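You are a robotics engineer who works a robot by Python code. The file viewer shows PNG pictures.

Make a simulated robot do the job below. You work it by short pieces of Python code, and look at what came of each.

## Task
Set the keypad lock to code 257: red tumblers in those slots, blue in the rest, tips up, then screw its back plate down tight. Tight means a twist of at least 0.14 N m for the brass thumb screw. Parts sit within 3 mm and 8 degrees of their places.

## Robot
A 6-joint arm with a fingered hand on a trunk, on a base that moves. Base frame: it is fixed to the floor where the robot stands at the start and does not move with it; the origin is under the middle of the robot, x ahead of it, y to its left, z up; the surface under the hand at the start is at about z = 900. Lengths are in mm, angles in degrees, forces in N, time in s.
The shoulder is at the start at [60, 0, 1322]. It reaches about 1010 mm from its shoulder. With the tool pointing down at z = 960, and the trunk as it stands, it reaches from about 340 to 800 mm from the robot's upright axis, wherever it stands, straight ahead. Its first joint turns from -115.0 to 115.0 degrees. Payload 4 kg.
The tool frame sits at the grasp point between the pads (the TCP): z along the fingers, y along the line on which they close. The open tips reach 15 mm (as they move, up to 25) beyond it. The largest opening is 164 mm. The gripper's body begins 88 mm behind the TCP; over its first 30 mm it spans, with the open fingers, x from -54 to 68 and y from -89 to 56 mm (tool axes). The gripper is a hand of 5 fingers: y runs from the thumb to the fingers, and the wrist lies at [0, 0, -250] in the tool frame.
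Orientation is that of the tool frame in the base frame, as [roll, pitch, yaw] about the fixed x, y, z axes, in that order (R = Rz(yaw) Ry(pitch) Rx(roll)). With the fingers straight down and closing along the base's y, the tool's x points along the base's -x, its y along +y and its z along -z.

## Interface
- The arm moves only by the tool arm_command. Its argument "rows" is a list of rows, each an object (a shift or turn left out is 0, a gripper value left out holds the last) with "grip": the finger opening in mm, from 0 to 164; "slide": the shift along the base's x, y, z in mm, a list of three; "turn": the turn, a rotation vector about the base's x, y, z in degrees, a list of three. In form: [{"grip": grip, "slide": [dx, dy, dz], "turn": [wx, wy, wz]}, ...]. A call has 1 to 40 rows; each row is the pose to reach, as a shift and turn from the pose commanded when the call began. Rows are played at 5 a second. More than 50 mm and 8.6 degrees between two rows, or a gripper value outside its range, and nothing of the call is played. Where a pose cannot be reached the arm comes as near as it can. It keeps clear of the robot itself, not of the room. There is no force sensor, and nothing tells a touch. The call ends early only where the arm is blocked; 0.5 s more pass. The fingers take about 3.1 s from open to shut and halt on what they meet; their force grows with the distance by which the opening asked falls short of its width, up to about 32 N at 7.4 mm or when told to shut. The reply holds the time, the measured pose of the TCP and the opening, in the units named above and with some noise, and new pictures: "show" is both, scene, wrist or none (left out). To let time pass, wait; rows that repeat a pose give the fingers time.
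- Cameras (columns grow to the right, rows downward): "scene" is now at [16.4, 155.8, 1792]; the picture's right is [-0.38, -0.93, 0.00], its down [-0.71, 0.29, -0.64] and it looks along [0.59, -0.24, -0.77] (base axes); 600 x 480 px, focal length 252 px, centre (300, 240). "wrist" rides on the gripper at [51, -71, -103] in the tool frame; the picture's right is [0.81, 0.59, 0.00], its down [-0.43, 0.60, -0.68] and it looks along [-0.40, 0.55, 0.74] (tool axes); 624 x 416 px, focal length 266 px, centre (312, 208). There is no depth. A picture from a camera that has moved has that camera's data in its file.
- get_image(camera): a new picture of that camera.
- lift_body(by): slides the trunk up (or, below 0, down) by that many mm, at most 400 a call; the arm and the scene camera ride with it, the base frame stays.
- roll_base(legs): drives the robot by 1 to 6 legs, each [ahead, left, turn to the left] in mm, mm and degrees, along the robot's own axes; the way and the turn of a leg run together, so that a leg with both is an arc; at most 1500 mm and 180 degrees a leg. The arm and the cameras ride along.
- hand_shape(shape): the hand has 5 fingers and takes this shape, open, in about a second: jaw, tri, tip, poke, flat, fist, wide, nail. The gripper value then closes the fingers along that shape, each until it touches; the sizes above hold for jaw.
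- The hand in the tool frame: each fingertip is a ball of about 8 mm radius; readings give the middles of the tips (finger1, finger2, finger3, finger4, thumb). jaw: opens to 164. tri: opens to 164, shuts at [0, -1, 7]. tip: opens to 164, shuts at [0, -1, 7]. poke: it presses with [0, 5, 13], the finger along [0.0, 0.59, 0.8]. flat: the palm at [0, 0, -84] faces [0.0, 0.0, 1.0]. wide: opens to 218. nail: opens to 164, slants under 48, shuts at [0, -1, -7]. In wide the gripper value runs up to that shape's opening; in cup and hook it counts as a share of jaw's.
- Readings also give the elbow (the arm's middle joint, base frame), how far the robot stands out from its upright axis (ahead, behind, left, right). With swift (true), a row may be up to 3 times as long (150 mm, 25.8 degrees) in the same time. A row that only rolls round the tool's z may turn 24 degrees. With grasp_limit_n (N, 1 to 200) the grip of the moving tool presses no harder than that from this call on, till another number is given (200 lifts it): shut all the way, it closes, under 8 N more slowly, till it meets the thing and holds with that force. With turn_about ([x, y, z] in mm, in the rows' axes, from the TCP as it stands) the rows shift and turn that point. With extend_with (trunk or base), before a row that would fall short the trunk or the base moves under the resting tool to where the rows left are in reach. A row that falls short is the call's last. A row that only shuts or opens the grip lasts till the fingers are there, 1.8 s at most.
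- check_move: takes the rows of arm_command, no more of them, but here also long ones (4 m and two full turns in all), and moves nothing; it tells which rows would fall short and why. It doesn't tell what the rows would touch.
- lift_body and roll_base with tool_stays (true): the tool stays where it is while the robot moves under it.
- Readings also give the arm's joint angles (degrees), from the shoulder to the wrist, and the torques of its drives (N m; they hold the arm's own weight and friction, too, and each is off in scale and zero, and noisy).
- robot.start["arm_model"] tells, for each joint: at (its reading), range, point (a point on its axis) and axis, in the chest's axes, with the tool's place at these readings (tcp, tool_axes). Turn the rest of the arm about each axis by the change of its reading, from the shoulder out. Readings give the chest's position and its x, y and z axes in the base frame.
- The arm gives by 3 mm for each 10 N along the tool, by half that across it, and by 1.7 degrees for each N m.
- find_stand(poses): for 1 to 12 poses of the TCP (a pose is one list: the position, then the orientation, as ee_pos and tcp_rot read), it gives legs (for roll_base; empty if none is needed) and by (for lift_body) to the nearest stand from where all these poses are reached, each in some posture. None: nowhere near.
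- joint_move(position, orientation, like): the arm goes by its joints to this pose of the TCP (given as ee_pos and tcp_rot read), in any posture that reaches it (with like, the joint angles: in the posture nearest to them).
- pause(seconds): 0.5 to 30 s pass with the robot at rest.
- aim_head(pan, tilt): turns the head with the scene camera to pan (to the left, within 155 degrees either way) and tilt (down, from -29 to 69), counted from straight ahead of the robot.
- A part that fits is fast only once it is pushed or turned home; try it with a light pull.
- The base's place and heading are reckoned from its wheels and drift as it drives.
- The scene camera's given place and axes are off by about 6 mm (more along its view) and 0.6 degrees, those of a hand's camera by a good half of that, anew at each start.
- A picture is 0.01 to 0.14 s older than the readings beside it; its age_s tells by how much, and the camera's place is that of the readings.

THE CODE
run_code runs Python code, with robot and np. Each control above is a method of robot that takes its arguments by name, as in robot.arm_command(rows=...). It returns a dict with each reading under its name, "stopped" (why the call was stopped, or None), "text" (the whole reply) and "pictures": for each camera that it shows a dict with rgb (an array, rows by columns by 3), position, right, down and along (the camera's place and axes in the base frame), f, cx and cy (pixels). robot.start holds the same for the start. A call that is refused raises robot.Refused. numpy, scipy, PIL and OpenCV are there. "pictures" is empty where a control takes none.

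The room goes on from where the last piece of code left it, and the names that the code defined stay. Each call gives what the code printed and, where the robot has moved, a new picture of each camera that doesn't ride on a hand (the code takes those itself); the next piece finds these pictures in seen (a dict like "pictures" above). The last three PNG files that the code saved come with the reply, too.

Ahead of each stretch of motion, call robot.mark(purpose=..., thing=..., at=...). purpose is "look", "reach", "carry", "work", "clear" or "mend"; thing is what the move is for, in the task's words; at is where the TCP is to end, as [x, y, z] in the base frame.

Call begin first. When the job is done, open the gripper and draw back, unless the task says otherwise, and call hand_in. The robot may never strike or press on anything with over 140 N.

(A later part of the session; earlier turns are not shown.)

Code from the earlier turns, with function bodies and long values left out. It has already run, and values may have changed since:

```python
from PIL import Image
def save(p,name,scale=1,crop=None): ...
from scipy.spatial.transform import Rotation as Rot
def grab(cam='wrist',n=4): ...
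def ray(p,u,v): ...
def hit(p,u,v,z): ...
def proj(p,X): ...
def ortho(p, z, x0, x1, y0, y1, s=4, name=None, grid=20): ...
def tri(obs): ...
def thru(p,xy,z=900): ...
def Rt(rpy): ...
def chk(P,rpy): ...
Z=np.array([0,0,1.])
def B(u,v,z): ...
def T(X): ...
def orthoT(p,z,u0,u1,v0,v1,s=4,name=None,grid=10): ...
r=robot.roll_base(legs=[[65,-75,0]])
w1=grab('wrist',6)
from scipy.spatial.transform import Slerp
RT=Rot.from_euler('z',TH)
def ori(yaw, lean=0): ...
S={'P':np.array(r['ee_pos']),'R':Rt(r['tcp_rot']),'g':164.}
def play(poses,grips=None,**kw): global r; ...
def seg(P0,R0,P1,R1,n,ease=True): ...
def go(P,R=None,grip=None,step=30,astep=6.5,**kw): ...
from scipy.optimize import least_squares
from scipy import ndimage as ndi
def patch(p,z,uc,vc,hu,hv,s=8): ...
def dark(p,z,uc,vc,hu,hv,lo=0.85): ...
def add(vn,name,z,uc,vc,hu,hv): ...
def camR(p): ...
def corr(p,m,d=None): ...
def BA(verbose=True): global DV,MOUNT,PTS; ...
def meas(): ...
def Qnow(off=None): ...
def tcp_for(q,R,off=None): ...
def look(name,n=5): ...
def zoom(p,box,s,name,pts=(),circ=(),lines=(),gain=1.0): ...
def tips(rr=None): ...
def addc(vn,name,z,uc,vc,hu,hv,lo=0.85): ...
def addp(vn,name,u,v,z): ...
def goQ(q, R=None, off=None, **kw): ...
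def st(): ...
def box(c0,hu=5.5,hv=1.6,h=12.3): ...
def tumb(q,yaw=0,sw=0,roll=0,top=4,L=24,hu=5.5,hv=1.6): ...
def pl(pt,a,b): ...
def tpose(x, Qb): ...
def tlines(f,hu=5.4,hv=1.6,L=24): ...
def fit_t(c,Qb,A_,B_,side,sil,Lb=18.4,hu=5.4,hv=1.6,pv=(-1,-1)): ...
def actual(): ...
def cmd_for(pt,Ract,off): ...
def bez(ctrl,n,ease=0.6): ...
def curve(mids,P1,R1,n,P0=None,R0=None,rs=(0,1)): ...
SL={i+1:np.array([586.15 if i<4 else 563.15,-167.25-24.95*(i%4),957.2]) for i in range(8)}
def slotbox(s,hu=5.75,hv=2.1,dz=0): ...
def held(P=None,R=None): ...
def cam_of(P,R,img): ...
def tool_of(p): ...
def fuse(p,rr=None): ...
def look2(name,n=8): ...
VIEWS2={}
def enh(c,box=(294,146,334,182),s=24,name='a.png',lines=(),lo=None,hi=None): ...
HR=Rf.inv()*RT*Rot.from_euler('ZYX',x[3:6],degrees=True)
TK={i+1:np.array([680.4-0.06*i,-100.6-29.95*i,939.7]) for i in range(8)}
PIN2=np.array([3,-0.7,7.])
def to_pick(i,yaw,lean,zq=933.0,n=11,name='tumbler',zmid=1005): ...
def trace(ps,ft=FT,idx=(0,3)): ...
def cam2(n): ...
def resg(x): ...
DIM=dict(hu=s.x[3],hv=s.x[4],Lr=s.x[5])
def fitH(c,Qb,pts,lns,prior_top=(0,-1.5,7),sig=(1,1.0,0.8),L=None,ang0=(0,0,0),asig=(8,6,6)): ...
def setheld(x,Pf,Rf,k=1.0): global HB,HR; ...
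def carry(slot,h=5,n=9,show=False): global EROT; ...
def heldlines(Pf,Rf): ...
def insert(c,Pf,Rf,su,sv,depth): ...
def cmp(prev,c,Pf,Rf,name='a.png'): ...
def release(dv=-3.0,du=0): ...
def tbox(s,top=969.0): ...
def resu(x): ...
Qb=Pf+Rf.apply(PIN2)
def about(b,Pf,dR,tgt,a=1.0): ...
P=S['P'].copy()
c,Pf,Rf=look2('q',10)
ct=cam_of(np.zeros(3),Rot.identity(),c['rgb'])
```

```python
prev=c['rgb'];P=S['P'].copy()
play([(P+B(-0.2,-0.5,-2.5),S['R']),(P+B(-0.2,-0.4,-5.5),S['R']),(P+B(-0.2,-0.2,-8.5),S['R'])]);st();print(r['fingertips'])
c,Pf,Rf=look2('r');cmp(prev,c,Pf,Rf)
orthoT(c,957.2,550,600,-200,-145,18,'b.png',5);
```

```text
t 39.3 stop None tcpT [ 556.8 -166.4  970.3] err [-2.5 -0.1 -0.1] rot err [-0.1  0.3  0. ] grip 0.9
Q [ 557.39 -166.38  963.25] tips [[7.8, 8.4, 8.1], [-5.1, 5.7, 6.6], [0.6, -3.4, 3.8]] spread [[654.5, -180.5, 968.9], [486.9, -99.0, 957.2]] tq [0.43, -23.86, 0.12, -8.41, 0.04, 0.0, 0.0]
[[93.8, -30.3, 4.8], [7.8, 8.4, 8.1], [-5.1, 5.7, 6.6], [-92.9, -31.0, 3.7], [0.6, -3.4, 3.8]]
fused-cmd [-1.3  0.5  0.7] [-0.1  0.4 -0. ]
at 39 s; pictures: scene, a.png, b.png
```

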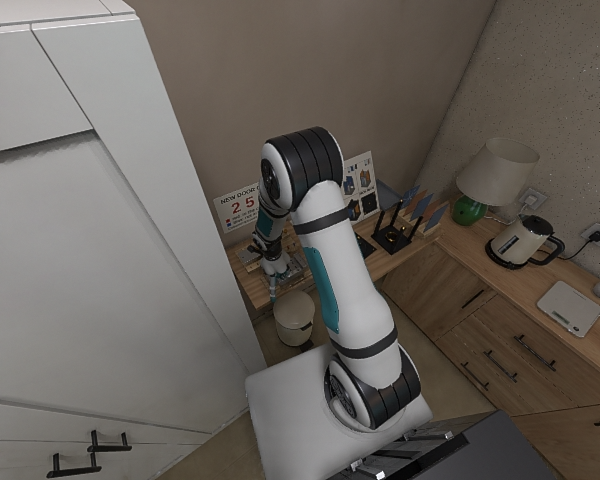

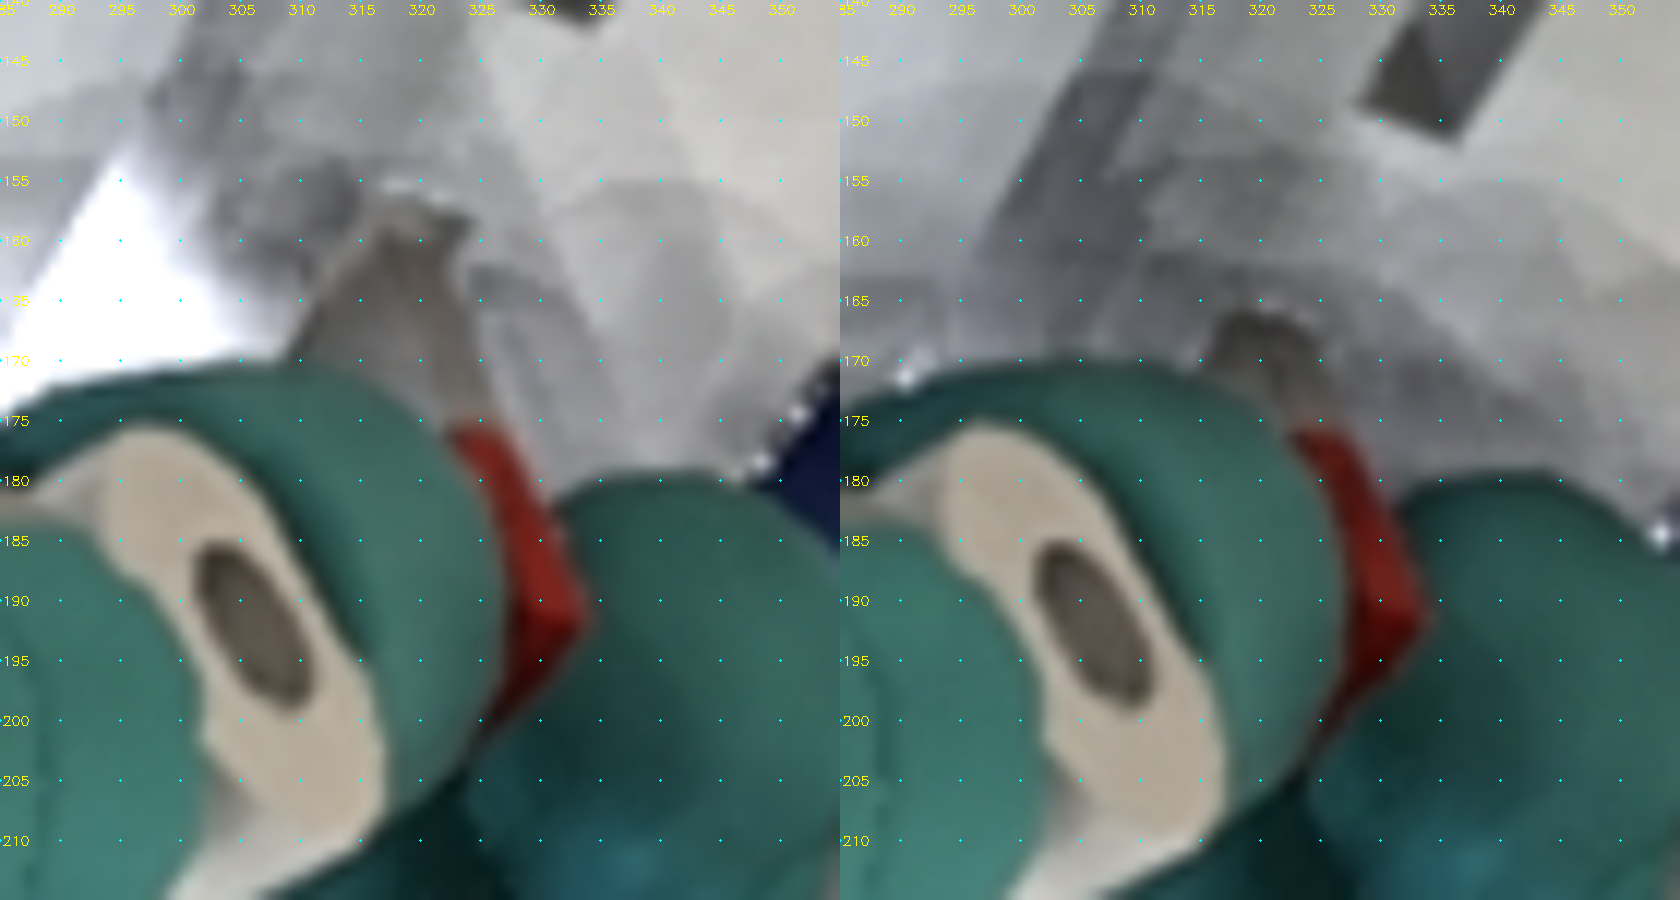

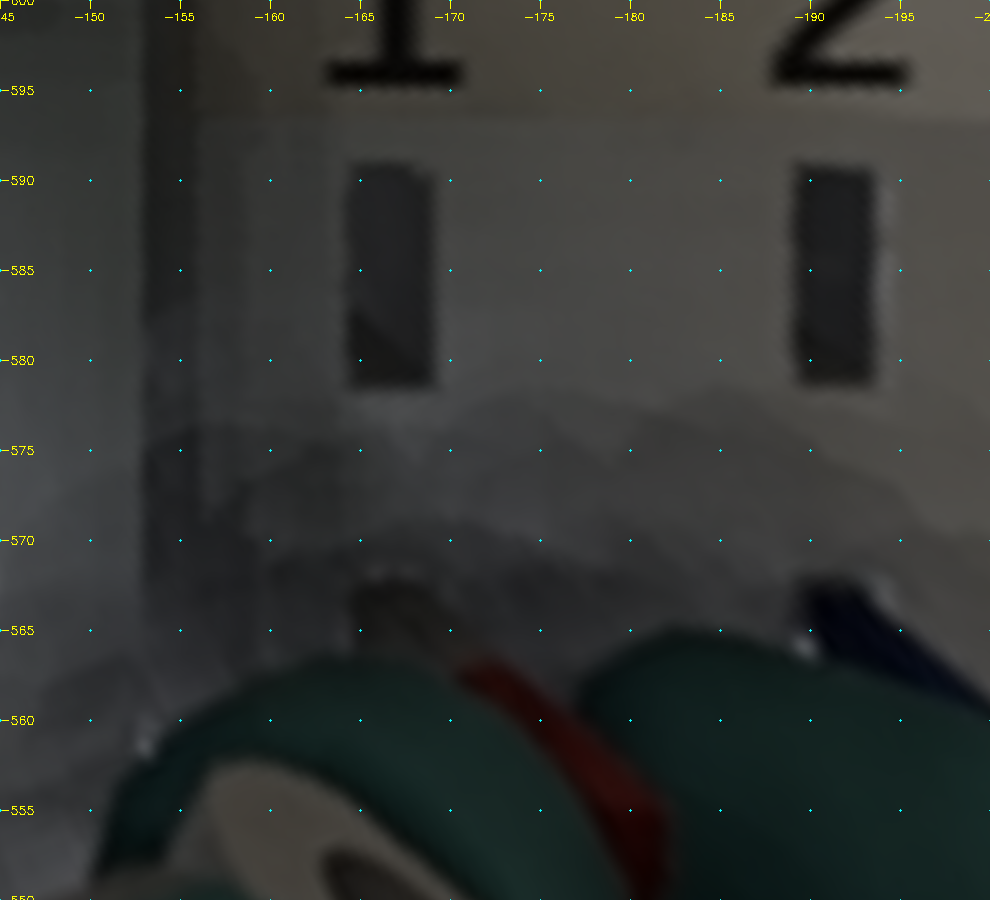

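```python
robot.mark(purpose='clear',thing='red tumbler',at=list(S['P']+Z*30))
prev=c['rgb'];P=S['P'].copy()
play([(P+B(0,-0.7,0.3),S['R']),(P+B(0,-2.8,2),S['R'])],[9,9]);st();print(r['fingertips'])
c,Pf,Rf=look2('s');cmp(prev,c,Pf,Rf)
```

```text
t 40.8 stop None tcpT [ 557.3 -168.5  972.1] err [-2.   0.7 -0.3] rot err [0.1 0.4 0.1] grip 9.2
Q [ 557.86 -168.41  965.05] tips [[7.4, 10.9, 7.4], [-8.0, 9.5, 6.4], [0.0, -10.2, 6.1]] spread [[667.3, -183.2, 980.4], [477.8, -90.4, 966.5]] tq [0.44, -23.29, 0.21, -8.73, -0.18, 0.12, 0.09]
[[105.8, -34.1, -4.6], [7.4, 10.9, 7.4], [-8.0, 9.5, 6.4], [-105.7, -35.6, -4.9], [0.0, -10.2, 6.1]]
fused-cmd [-1.8  0.7 -0.6] [-0.   0.4  0. ]
at 41 s; pictures: scene, a.png
```

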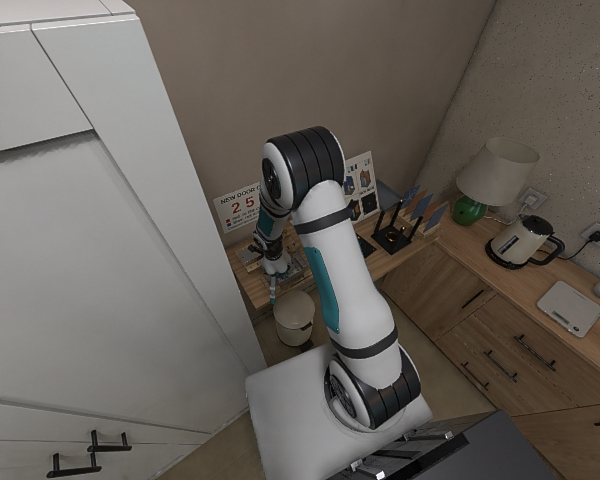

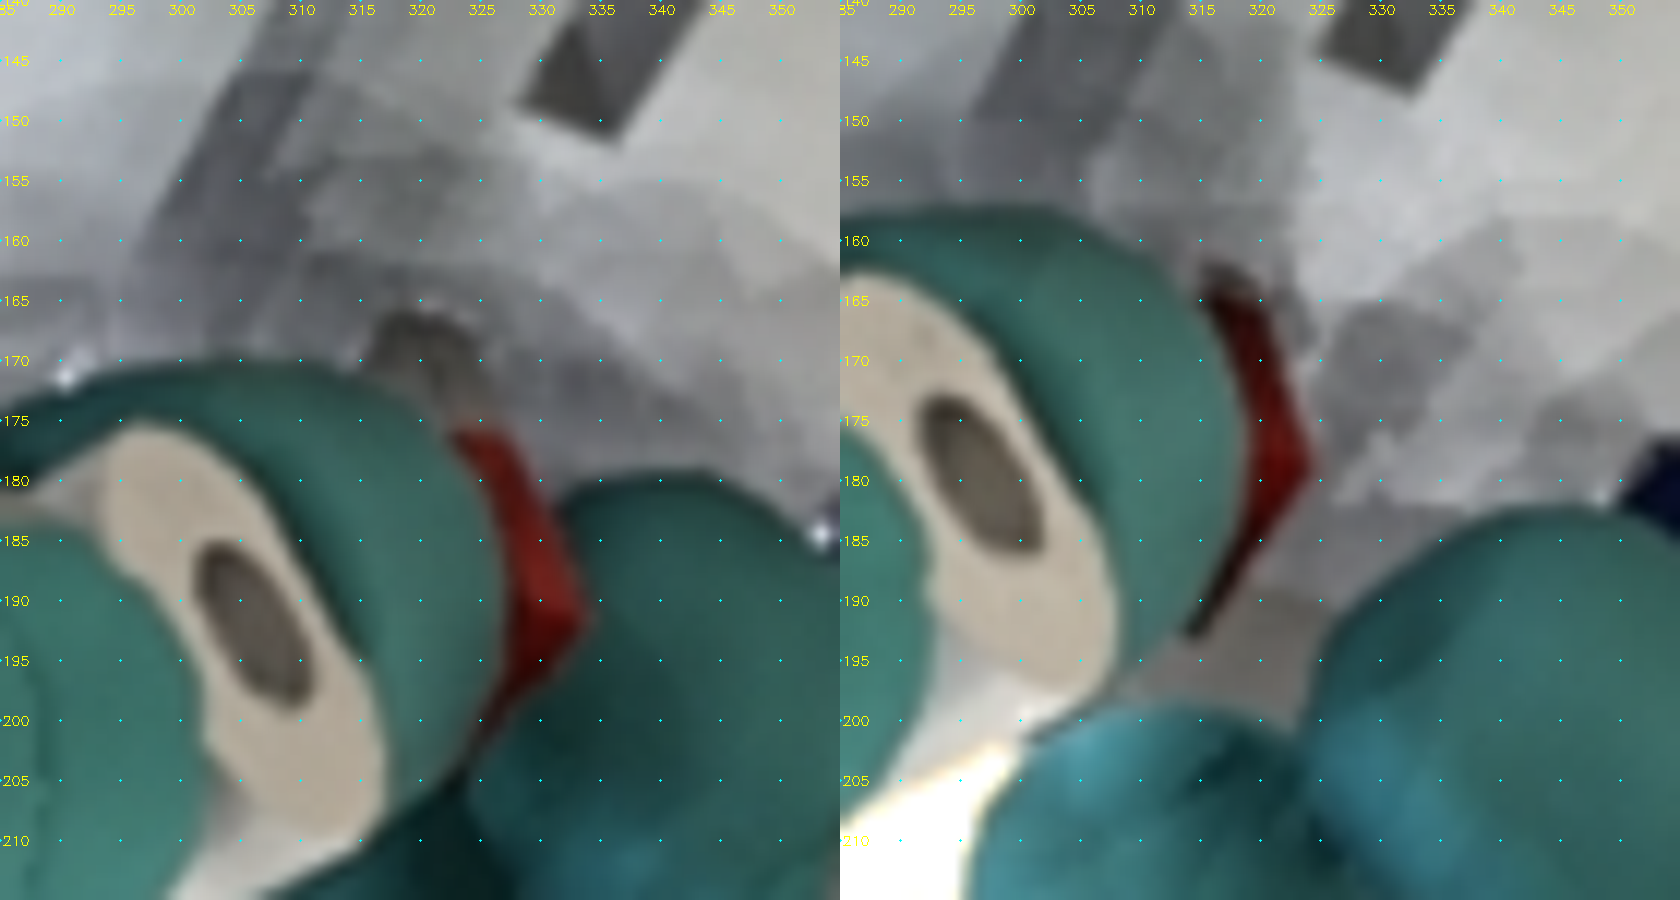

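```python
cw1=corr(w1,MOUNT,DV['w1'])
print('sign corner',T(hit(cw1,457/2,172/2,904.5)),'candle',T(hit(cw1,428/2,65/2,985)))
cf=cam2('f')[0];ca=cam2('a')[0]
print('sign corner f',T(hit(cf,857/2,472/2,904.5)))
for i in TK: TK[i]=np.array([679.6-0.05*(i-1),-100.8-29.95*(i-1),939.0])
BIAS=B(-1.4,0.3,1.2);EROT=Rot.from_rotvec(B(-0.05,0.35,-0.05),degrees=True)
def rise():
    P=S['P'].copy();R=S['R']
    return [(P+Z*5,R),(P+Z*14,R),(P+Z*25,R)]
def to_pick(i,yaw,lean,zq=932.3,n=9,zmid=1003,pre=None):
    pre=rise() if pre is None else pre
    P0,R0=pre[-1] if pre else (S['P'],S['R'])
    P1,R1=cmd_for([TK[i][0],TK[i][1],zq],ori(yaw,lean),PIN2)
    Pa=P1+Z*24
    m1=P0.copy();m1[2]=max(m1[2]+12,zmid+7); m1[:2]+=(Pa-P0)[:2]*0.2
    m2=Pa.copy();m2[2]=zmid+7
    ps,s=bez([P0,m1,m2,Pa],n,ease=0.15); sl=Slerp([0,1],Rot.concatenate([R0,R1]))
    return pre+[(p,sl(min(1,float(a)/0.85))) for p,a in zip(ps,s)]+[(P1+Z*h,R1) for h in (13,5,0)]
ps=to_pick(6,-21,13);trace(ps)
```

```text
sign corner [ 639.8 -379.   904.5] candle [ 564.3 -419.4  985. ]
sign corner f [ 637.1 -385.   904.5]
[ 561.1 -170.4  971.8] [[675.0, -184.0, 994.0], [477.0, -90.0, 973.0]]
[ 561.1 -170.4  980.8] [[675.0, -184.0, 1003.0], [477.0, -90.0, 982.0]]
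[ 561.1 -170.4  991.8] [[675.0, -184.0, 1014.0], [477.0, -90.0, 993.0]]
[ 570.  -176.4  995.1] [[684.0, -189.0, 1013.0], [485.0, -97.0, 1000.0]]
[ 583.5 -185.5  997.5] [[698.0, -197.0, 1012.0], [498.0, -107.0, 1007.0]]
[ 600.5 -197.   998.6] [[716.0, -208.0, 1009.0], [514.0, -120.0, 1012.0]]
[ 619.5 -209.9  997.7] [[735.0, -220.0, 1004.0], [533.0, -134.0, 1015.0]]
[ 638.5 -222.8  994.5] [[755.0, -232.0, 997.0], [552.0, -148.0, 1017.0]]
[ 655.5 -234.3  988.6] [[772.0, -242.0, 987.0], [569.0, -161.0, 1015.0]]
[ 668.6 -243.2  980.1] [[785.0, -250.0, 974.0], [583.0, -171.0, 1011.0]]
[ 676.7 -248.7  969.1] [[793.0, -254.0, 961.0], [591.0, -177.0, 1002.0]]
[ 679.4 -250.5  956.3] [[795.0, -256.0, 948.0], [594.0, -179.0, 989.0]]
[ 679.4 -250.5  945.3] [[795.0, -256.0, 937.0], [594.0, -179.0, 978.0]]
[ 679.4 -250.5  937.3] [[795.0, -256.0, 929.0], [594.0, -179.0, 970.0]]
[ 679.4 -250.5  932.3] [[795.0, -256.0, 924.0], [594.0, -179.0, 965.0]]
at 41 s; pictures: none, as the robot has not moved
```

```python
def pick_view(i,name):
    global c,Pf,Rf
    c,Pf,Rf=look2(name);print('pinch',T(Pf+Rf.apply(PIN2)))
    a=enh(c,(295,150,345,215),14,None,lines=box(TK[i],DIM['hu'],DIM['hv'],13.4)+tumb(Pf+Rf.apply(PIN2),top=6.5,L=0,hu=5.1)[:1])
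    Image.fromarray(a).save('a.png');save(c,'b.png',2)
ps=to_pick(6,-21,14.5)
robot.mark(purpose='reach',thing='red tumbler',at=list(ps[-1][0]))
play(ps,[9,9]+[14]*(len(ps)-2));st()
pick_view(6,'t6')
```

```text
t 44.2 stop None tcpT [ 678.6 -250.6  939. ] err [-1.  -0.2  0.4] rot err [-0.1  0.1 -0. ] grip 13.3
Q [ 677.21 -249.69  932.13] tips [[9.0, 12.7, 7.1], [-9.5, 11.6, 6.9], [0.1, -15.2, 6.3]] spread [[796.0, -257.5, 920.7], [594.0, -178.7, 966.8]] tq [0.49, -34.1, 0.11, -11.57, -0.04, 0.39, 0.06]
fused-cmd [-0.9 -0.3 -0.1] [-0.1  0.2 -0. ]
pinch [ 679.8 -251.2  931. ]
at 44 s; pictures: scene, a.png, b.png
```

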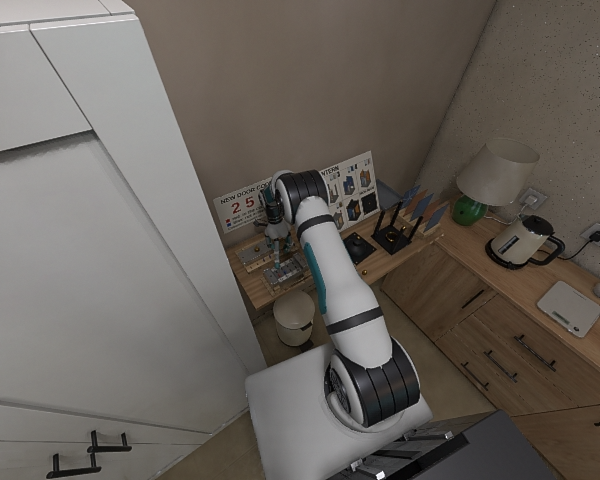

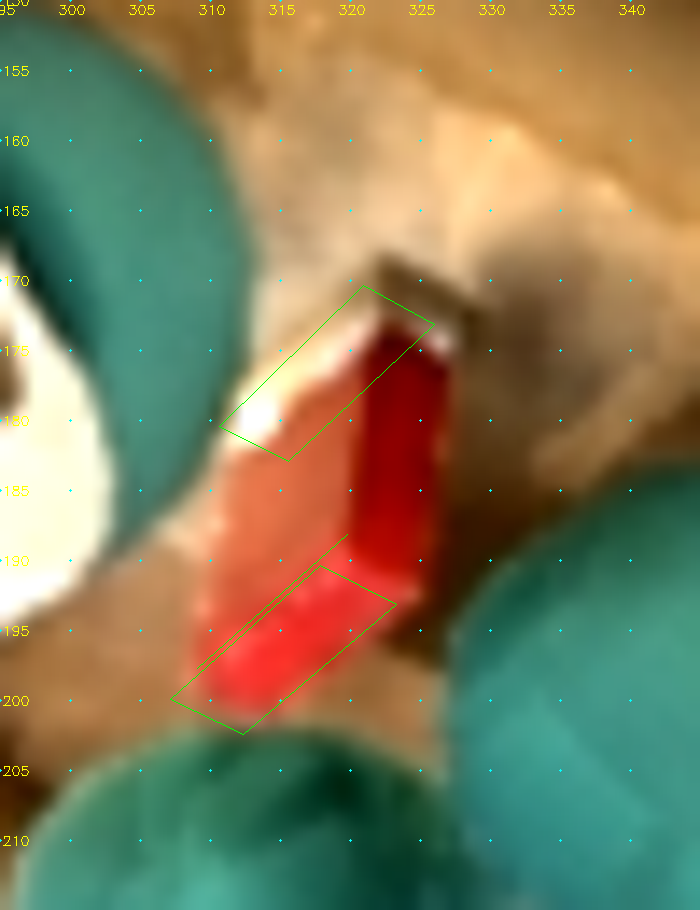

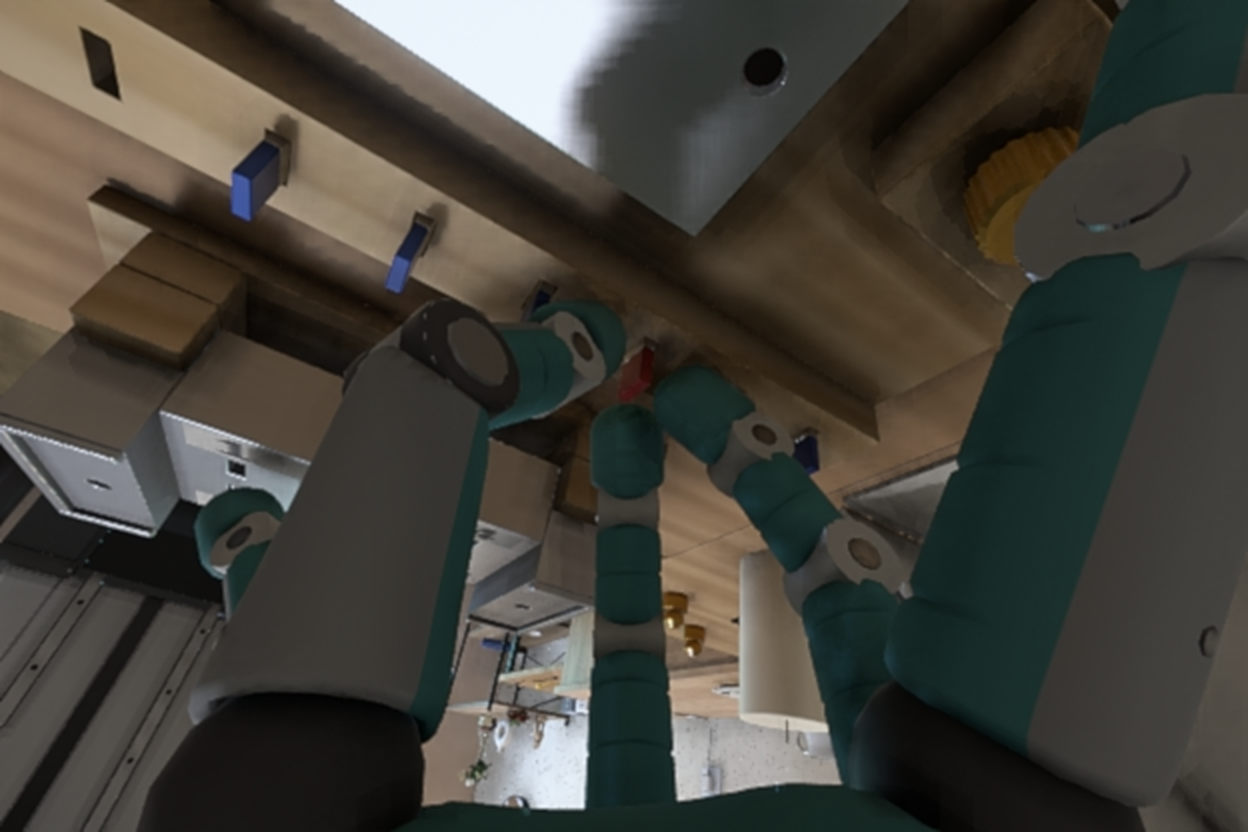

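```python
def close_lift(thing,slot,d=(0,0,0),name=None):
    global c,Pf,Rf,Qb
    P=S['P']+B(*d);R=S['R']
    ps=[];gs=[]
    if np.any(d): ps.append((P,R));gs.append(None)
    play(ps+[(P,R)],gs+[1],grasp_limit_n=10)
    robot.mark(purpose='carry',thing=thing,at=list(B(SL[slot][0],SL[slot][1],972)))
    play([(P+Z*h,R) for h in (6,17,32,48)]);st();print(r['fingertips'])
    c,Pf,Rf=look2(name,10);Qb=Pf+Rf.apply(PIN2)
    enh(c,(302,150,342,212),18,'a.png',lo=5,hi=110);save(c,'b.png',1.5)
close_lift('red tumbler',7,name='t6h')
```

```text
t 45.5 stop None tcpT [ 678.5 -250.4  939.3] err [-1.   0.   0.7] rot err [-0.2  0.1 -0. ] grip 1.3
t 46.9 stop None tcpT [ 678.6 -249.4  986.2] err [-1.   1.1 -0.4] rot err [-0.2  0.1 -0. ] grip 1.7
Q [ 677.18 -248.46  979.32] tips [[8.1, 7.3, 7.5], [-6.1, 6.5, 5.8], [0.0, -6.0, 6.4]] spread [[768.7, -254.3, 957.9], [606.8, -190.4, 999.0]] tq [0.61, -32.48, 0.12, -12.49, -0.06, 0.6, 0.06]
[[89.8, -29.2, 5.3], [8.1, 7.3, 7.5], [-6.1, 6.5, 5.8], [-89.0, -29.0, 5.1], [0.0, -6.0, 6.4]]
fused-cmd [-0.9  0.7 -0.1] [-0.1  0.1  0. ]
at 47 s; pictures: scene, a.png, b.png
```

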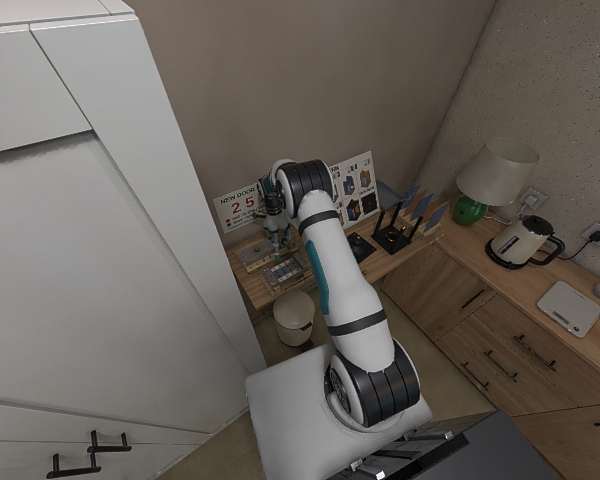

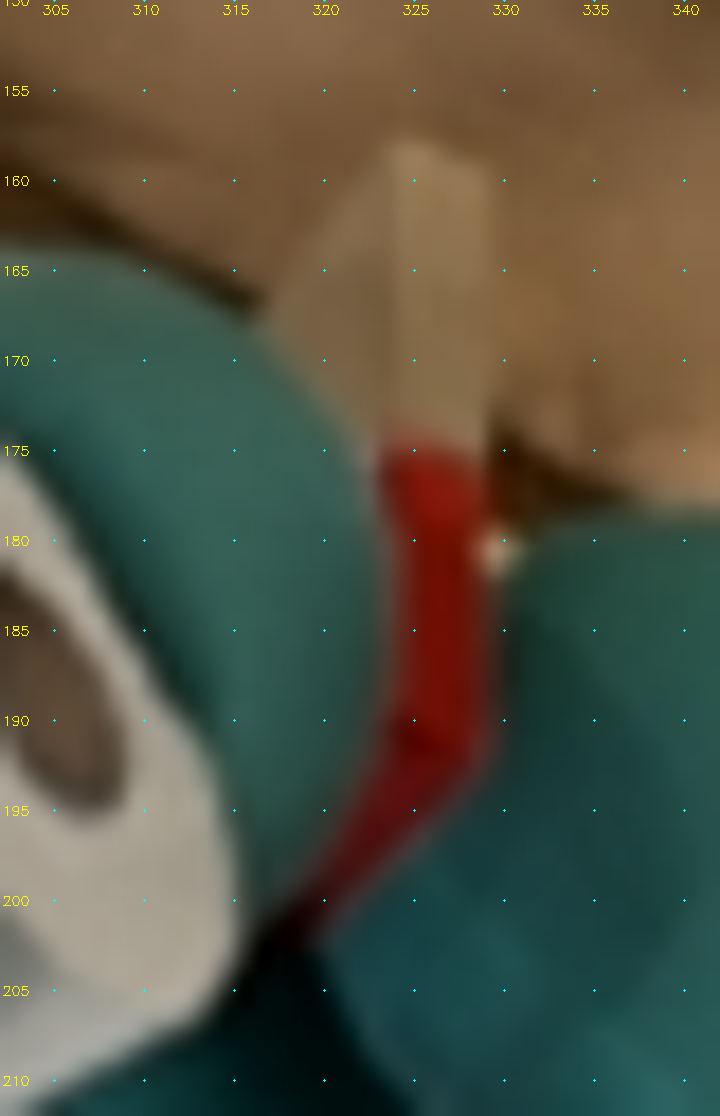

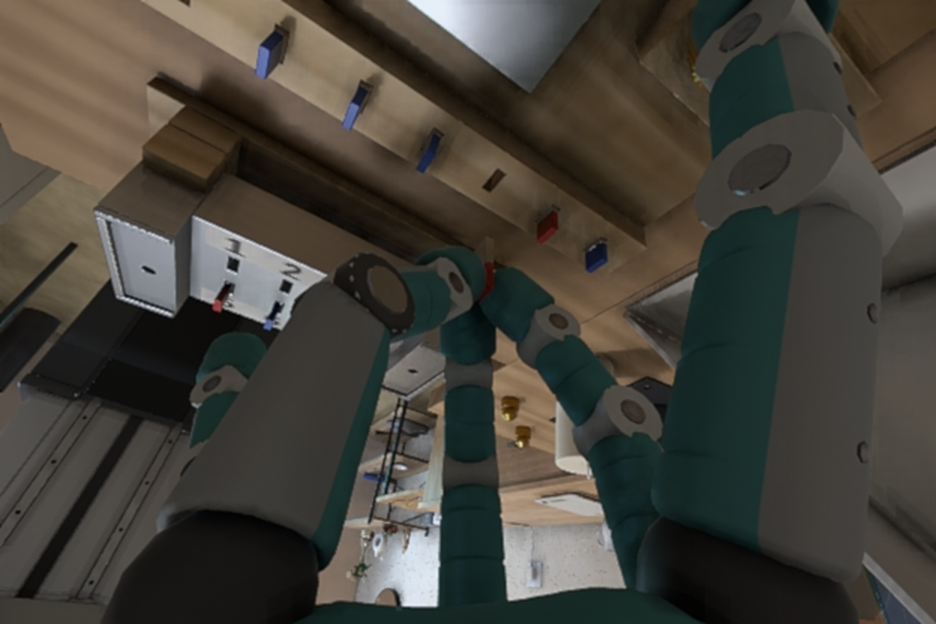

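```python
def slotfit(c,ids,z=957.2,verbose=False):
    obs=[]
    for i in ids:
        uc,vc=SL[i][0]-0.5,SL[i][1]
        for it in range(3):
            im,A,Bv=patch(c,z,uc,vc,8.5,5);g=im.mean(-1)
            pu=g[:,28:52].mean(1);pv=g[28:-28,:].mean(0)
            def edges(p,ax,h):
                dg=np.gradient(ndi.gaussian_filter1d(p,1.5));mid=len(p)//2;o=[]
                for sg,cen in ((-1,mid-int(h*8)),(1,mid+int(h*8))):
                    lo,hi=max(cen-14,0),min(cen+15,len(p));w=np.clip(sg*dg[lo:hi],0,None)**3;o.append((w*ax[lo:hi]).sum()/w.sum())
                return o
            eu=edges(pu,A[:,0],6.1);ev=edges(pv,Bv[0],2.3)
            uc=np.mean(eu);vc=ev[1]-2.45   # the +v edge has no highlight
        obs.append((i,uc,vc,eu[1]-eu[0],ev[1]-ev[0]))
        if verbose: print(np.round(obs[-1],2).tolist())
    px=[proj(c,B(o[1],o[2],z)) for o in obs]
    def res(x):
        return np.concatenate([proj(c,B(x[0]+(23 if o[0]<=4 else 0),x[1]-25*((o[0]-1)%4),x[2]))-p for o,p in zip(obs,px)])
    s=least_squares(res,[563,-167.5,957.])
    s2=least_squares(lambda x:res([x[0],x[1],z]),[563,-167.5])
    return s.x,np.sqrt(np.mean(s.fun**2)),s2.x
for n,ids in [('a',[1,2,3,5,6]),('b',[1,2,5]),('f',[1,2,3,5,7]),('j',[1,2,3,4,7,8]),('k',[1,2,3,4,7,8]),('l',[1,2,3,4,7,8]),('m',[1,2,3,4,7,8]),('n',[1,2,3,4,7,8]),('o',[1,2,3,4,7,8]),('p',[1,2,3,4,7,8]),('q',[1,2,3,4,7,8]),('r',[1,2,3,4,7,8])]:
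    cc,PP,RR=cam2(n);xs,rms,x2=slotfit(cc,ids,verbose=n=='n')
    print(n,xs,round(rms,2),x2,'pinch above face',round((PP+RR.apply(PIN2))[2]-xs[2],1),'cmd',T(VIEWS2[n]['S']['P'])-xs,'fus',T(PP)-xs)
```

```text
a [ 563.4 -167.7  957.5] 0.19 [ 563.3 -167.9] pinch above face 24.9 cmd [  4.1 -24.5  30.9] fus [  3.8 -23.9  32.4]
b [ 562.6 -168.1  957.5] 0.02 [ 562.5 -168.2] pinch above face 19.4 cmd [  5.3 -24.5  25.1] fus [  3.9 -24.1  26.9]
f [ 562.9 -168.7  956.7] 0.11 [ 563.  -168.4] pinch above face 39.1 cmd [  4.1 -25.6  45.4] fus [  3.5 -26.1  46.6]
j [ 561.8 -168.2  957.1] 0.09 [ 561.8 -168.2] pinch above face 21.2 cmd [-0.   3.3 26.9] fus [-1.4  3.5 28.1]
k [ 561.4 -168.2  956.2] 0.16 [ 561.8 -167.5] pinch above face 12.0 cmd [-0.1  2.9 18.2] fus [-1.8  3.4 18.9]
l [ 562.1 -167.4  956.1] 0.13 [ 562.5 -166.8] pinch above face 43.4 cmd [ 2.2 -1.9 50.4] fus [ 1.2 -1.1 50.2]
m [ 560.7 -168.4  957.2] 0.39 [ 560.7 -168.4] pinch above face 19.9 cmd [ 1.8 -3.5 25.3] fus [-0.5 -3.2 26.9]
[1.0, 584.62, -167.58, 12.45, 4.9]
[2.0, 584.52, -192.43, 12.25, 4.6]
[3.0, 584.35, -217.39, 11.93, 4.26]
[4.0, 584.38, -242.02, 12.1, 4.18]
[7.0, 561.65, -217.26, 12.22, 4.15]
[8.0, 561.51, -241.91, 12.03, 4.19]
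n [ 561.1 -168.   956.2] 0.15 [ 561.5 -167.3] pinch above face 24.4 cmd [ 0.6  1.6 31.3] fus [-0.7  2.5 31.4]
o [ 561.  -167.8  956.1] 0.2 [ 561.5 -167. ] pinch above face 22.2 cmd [ 0.3  2.9 28.4] fus [-1.7  3.1 29. ]
p [ 561.3 -166.8  957.1] 0.14 [ 561.3 -166.7] pinch above face 13.8 cmd [ 0.4  2.6 17.6] fus [-0.9  4.  20.6]
q [ 561.8 -168.2  956.7] 0.1 [ 562.  -167.8] pinch above face 17.2 cmd [-2.3  2.  22.3] fus [-3.4  2.1 24. ]
r [ 561.1 -167.2  956.1] 0.12 [ 561.6 -166.4] pinch above face 8.2 cmd [-1.8  0.9 14.3] fus [-3.1  1.4 15. ]
at 47 s; pictures: none, as the robot has not moved
```

```python
def fitF(c,Pf,Rf,pts,lns,top=8.0,ft=None,L=23.8,show=True):
    hu,hv,Lr=DIM['hu'],DIM['hv'],DIM['Lr'];Qb=Pf+Rf.apply(PIN2)
    ft=Pf+Rf.apply(np.array(r['fingertips'] if ft is None else ft));th,f2,f3=ft[4],ft[1],ft[2]
    reff=(np.linalg.norm(th-f2)-2*hv)/2
    def res(x):
        f=tpose(x,Qb);zz={'b':0,'m':L-Lr,'t':L}
        pr=lambda k:proj(c,f(k[0]*hu,k[1]*hv,zz[k[2]]))
        o=[(pr(k)-np.array(px))/sg for k,px,sg in pts]
        o+=[[pl(np.array(px),pr(k1),pr(k2))/sg] for k1,k2,px,sg in lns]
        b=f(0,0,0);e1=f(1,0,0)-b;e2=f(0,1,0)-b
        o.append([((th+f2)/2-b)@e2/0.5,((f3-b)@e1+hu+reff)/0.8,((f(0,0,L)-Qb)[2]-top)/1.5])
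        o.append(x[3:6]/np.array([8,6,10]))
        return np.concatenate(o)
    s=least_squares(res,[0,0,-17,0,0,0]);C=np.linalg.inv(s.jac.T@s.jac)
    print('fit',s.x,'sd',np.sqrt(np.diag(C)),'res',s.fun,'reff',round(reff,1))
    if show: enh(c,(302,150,342,212),14,'a.png',lo=5,hi=110,lines=tlines(tpose(s.x,Qb),hu,hv,L))
    return s.x
# check on the earlier case whose truth is known (bottom about 15 below the pinch)
cc,PP,RR=cam2('n')
fitF(cc,PP,RR,[((1,-1,'m'),(327.1,175.4),.4),((1,-1,'t'),(332.4,189.6),.5),((1,1,'t'),(326.7,188.0),.6),((1,1,'m'),(322,173.8),.7)],
   [((1,1,'b'),(-1,1,'b'),(313.4,167.5),.5),((1,1,'b'),(-1,1,'b'),(317,161.8),.5),((1,-1,'b'),(1,-1,'t'),(324.0,164.5),.4)],top=5.5,ft=VIEWS2['n']['r']['fingertips'],show=False)
x=fitF(c,Pf,Rf,[((1,1,'b'),(323.7,157.5),.4),((1,-1,'b'),(329.2,159.4),.4),((1,1,'m'),(323.3,173.8),.6),((1,-1,'m'),(329.1,175.5),.5),((1,-1,'t'),(329.6,192.2),.5),((1,1,'t'),(323.8,190.3),.7)],
   [((1,1,'b'),(-1,1,'b'),(316.8,167),.5),((1,-1,'t'),(-1,-1,'t'),(321,200.5),1.5)],top=8.0)
```

```text
fit [ -0.8   0.6 -16.2   5.    1.6   9.7] sd [0.5 0.3 0.7 3.1 1.2 0.8] res [ 1.   0.1 -0.5 -0.1 -0.1 -0.2  0.4 -0.1  0.1  0.4  0.2 -0.1  1.2  1.2
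  0.6  0.3  1. ] reff 5.5
fit [ -0.9  -0.7 -15.8   5.5   4.9   4. ] sd [0.5 0.3 0.6 1.9 0.8 0.7] res [ 0.3 -0.5 -0.6  0.1  0.7 -0.2  0.1  0.6 -0.4  0.  -0.2 -0.3 -0.1 -0.6
  0.1 -0.1 -0.1  0.7  0.8  0.4] reff 6.2
at 47 s; pictures: a.png
```

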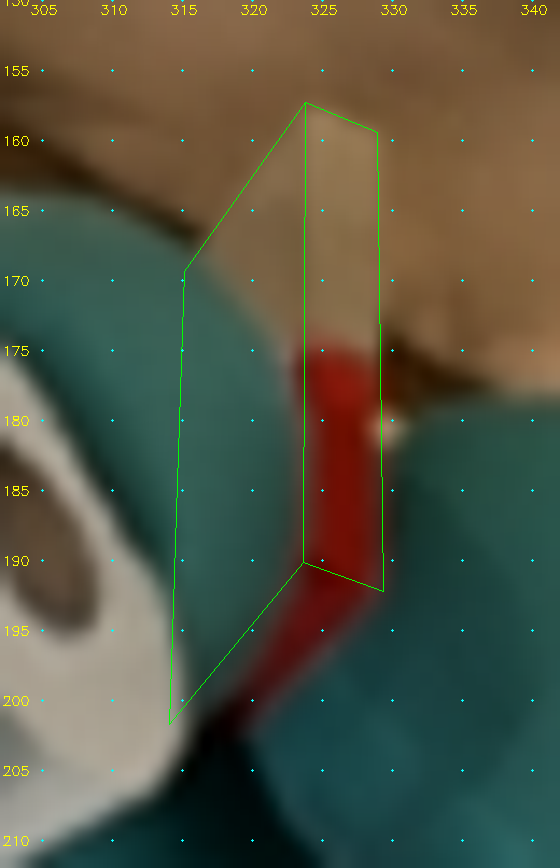

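```python
for i in SL: SL[i]=np.array([584.6 if i<=4 else 561.6,-167.7-24.95*((i-1)%4),956.7])
def setheld2(x,c,Pf,Rf,up=1.0):
    b=Pf+Rf.apply(PIN2)+B(*x[:3]);d=c['position']-b;d=d/d[2]
    y=np.array(x);y[:3]+=T(d)*up;setheld(y,Pf,Rf)
setheld2(x,c,Pf,Rf)
BIAS=B(-1.4,0.4,0.9);EROT=Rot.from_rotvec(B(-0.2,0.25,0),degrees=True)
def hover_view(slot,ids,name):
    global c,Pf,Rf,SLOT
    c,Pf,Rf=look2(name,10)
    xs,rms,x2=slotfit(c,ids,z=956.7)
    SLOT=np.array([x2[0]+(23 if slot<=4 else 0),x2[1]-25*((slot-1)%4),956.7])
    print('grid',xs,round(rms,2),'slot',SLOT,'bottom',T(held(Pf,Rf)(0,0,0)))
    a=enh(c,(297,142,347,207),14,None);b_=enh(c,(297,142,347,207),14,None,lines=heldlines(Pf,Rf)+[slotbox(SLOT,6.15,2.4)])
    Image.fromarray(np.hstack([a,b_])).save('a.png');save(c,'b.png',1.5)
ps=carry(7,h=3.5,show=True)
play(ps);st();print(r['fingertips'])
hover_view(7,[1,2,3,4],'t6v')
```

```text
[ 675.7 -249.7  971.5] [ 666.6 -247.1  979. ] [ 650.7 -242.6  985.1] [ 629.3 -236.6  987.8] [ 606.1 -230.   986.3] [ 585.6 -224.3  981.2] [ 571.4 -220.3  973.8] [ 564.  -218.2  966.1] [ 561.7 -217.5  960.2] t 49.1 stop None tcpT [ 559.2 -215.6  981.1] err [-0.7  0.1 -0.3] rot err [-0.1  0.5 -0.2] grip 0.7
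Q [ 558.49 -214.99  974.09] tips [[5.4, 7.1, 7.0], [-3.8, 5.2, 5.5], [0.0, -6.0, 6.4]] spread [[650.4, -230.7, 961.0], [492.8, -149.5, 984.2]] tq [0.7, -26.66, -0.05, -9.07, 0.02, 0.4, 0.01]
[[89.8, -29.2, 5.3], [5.4, 7.1, 7.0], [-3.8, 5.2, 5.5], [-89.0, -29.0, 5.1], [0.0, -6.0, 6.4]]
fused-cmd [-0.9  0.4 -0. ] [-0.   0.5 -0.1]
grid [ 563.4 -167.6  956.2] 0.12 slot [ 563.7 -217.5  956.7] bottom [ 562.  -217.5  959.3]
at 49 s; pictures: scene, a.png, b.png
```

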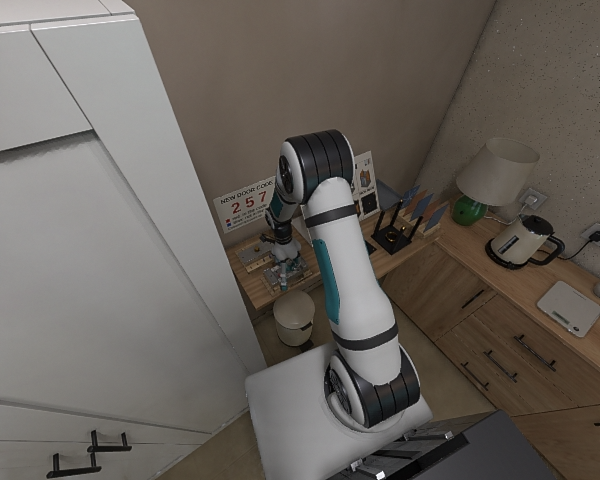

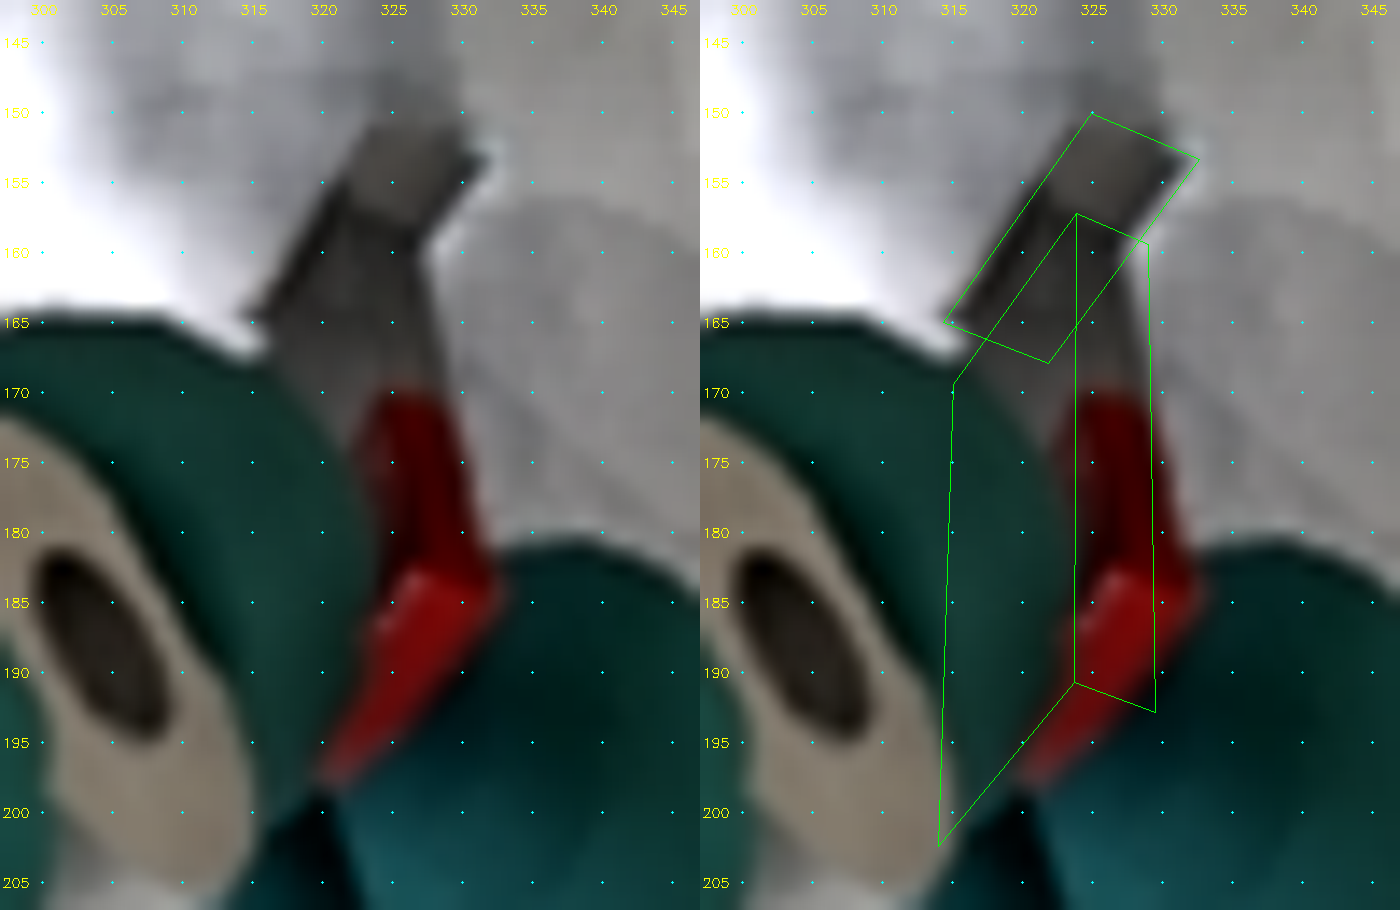

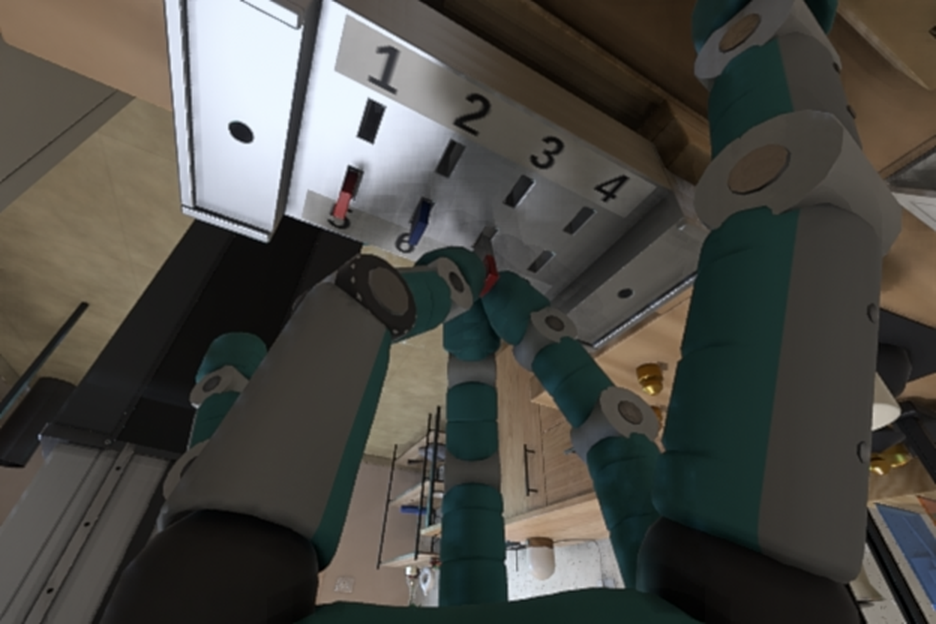

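```python
c,Pf,Rf=look2('t6v',14)
enh(c,(305,145,345,205),18,'b.png',lo=5,hi=70)
x=fitF(c,Pf,Rf,[((1,1,'b'),(322,156.2),.7),((1,-1,'b'),(326.9,158.3),.5),((1,1,'m'),(324,169.5),.6),((1,-1,'m'),(329.2,170.9),.5),((1,-1,'t'),(332.6,184.5),.4),((1,1,'t'),(326.3,182.3),.5),((-1,-1,'t'),(321.5,199.3),1.2)],
   [((1,1,'b'),(-1,1,'b'),(316.3,165.5),.6),((1,1,'t'),(-1,1,'t'),(322.8,189),.6)],top=7.0)
```

```text
fused-cmd [-0.9  0.4 -0. ] [-0.   0.5 -0.1]
fit [ -0.7  -1.  -16.5  -0.2  11.3   1. ] sd [0.6 0.3 0.7 1.9 0.7 0.7] res [-0.4 -0.1 -0.1 -0.1  0.2 -0.6  0.6  0.7 -0.8  0.2  0.5  0.3  0.7 -0.1
  0.2  0.8  0.6 -0.9 -0.1 -0.   1.9  0.1] reff 5.5
at 49 s; pictures: b.png, a.png
```

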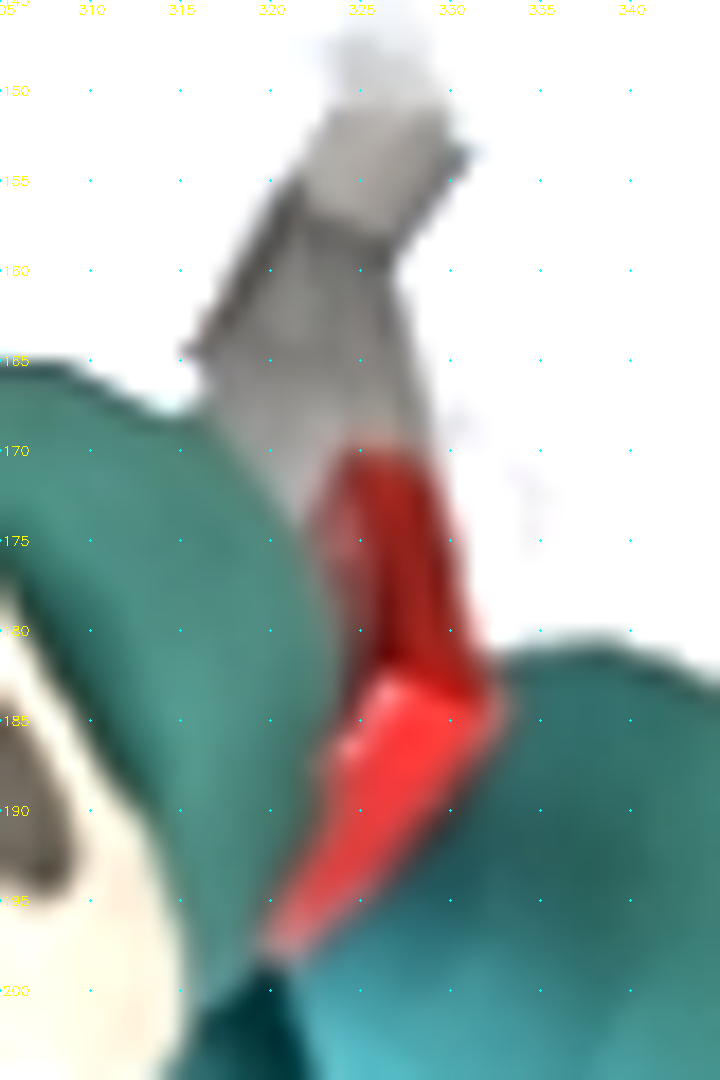

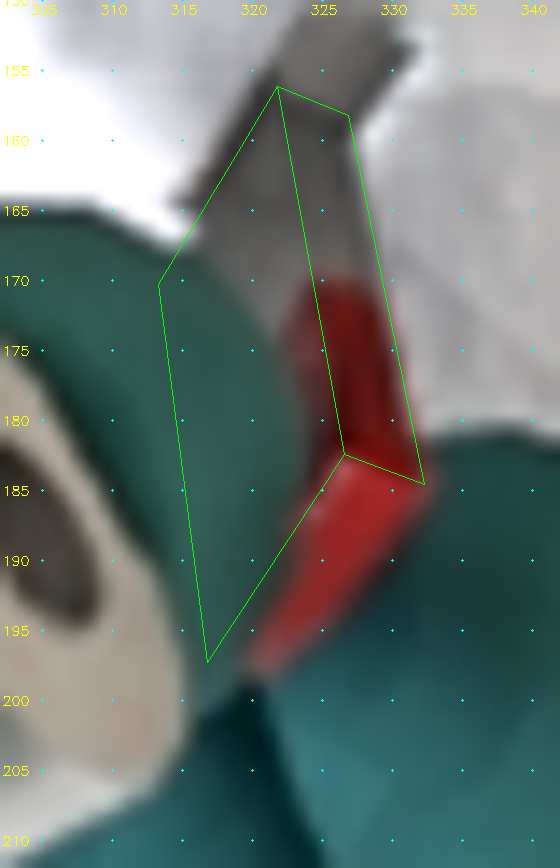

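```python
setheld2(x,c,Pf,Rf,0.8)
def start_in(depth=3.0,keep=(0,0,0),maxrot=None):
    b=held(Pf,Rf)(0,0,0);d=b-c['position'];dh=d*np.array([1,1,0])/abs(d[2])
    Rdes=RT*Rot.from_euler('ZYX',keep,degrees=True)*HR.inv();dR=Rdes*Rf.inv()
    ang=np.degrees(dR.magnitude());tgt=B(*SLOT);print('bottom',T(b),'turn',T(dR.as_rotvec(degrees=True)))
    ps=[]
    up=tgt+Z*1.8-dh*0.7
    if ang>4: ps.append(about(b,Pf,dR,(b+up)/2+Z*0.5,0.55))
    ps.append(about(b,Pf,dR,up))
    if ang>4: ps.append(about(b,Pf,dR,up-Z*0.8+dh*0.3))
    ps.append(about(b,Pf,dR,tgt-Z*0.8+dh*0.2))
    for z in np.linspace(0.8,depth,int(np.ceil((depth-0.8)/4))+1)[1:]: ps.append(about(b,Pf,dR,tgt-Z*z))
    play(ps);st();print(r['fingertips'])
prev=c['rgb']
start_in(3.5,keep=(0,2.5,0))
hover_view(7,[1,2,3,4],'t6i')
```

```text
bottom [ 560.8 -216.9  958.3] turn [-1.  -8.8  0.4]
t 50.6 stop None tcpT [ 558.1 -217.1  977.5] err [-1.3 -1.3  1.8] rot err [-0.   0.2  0. ] grip 1.7
Q [ 558.46 -216.61  970.45] tips [[6.6, 7.0, 6.8], [-4.4, 3.9, 4.4], [0.2, -6.0, 5.0]] spread [[651.4, -231.4, 972.4], [491.3, -151.8, 968.8]] tq [0.59, -22.35, 0.07, -8.85, 0.08, -0.21, 0.05]
[[89.8, -29.2, 5.3], [6.6, 7.0, 6.8], [-4.4, 3.9, 4.4], [-89.0, -29.0, 5.1], [0.2, -6.0, 5.0]]
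fused-cmd [-1.3 -0.3  2.1] [-0.   0.1  0. ]
grid [ 561.7 -168.5  956.7] 0.07 slot [ 561.7 -218.5  956.7] bottom [ 563.4 -218.1  955.4]
at 51 s; pictures: scene, a.png, b.png
```

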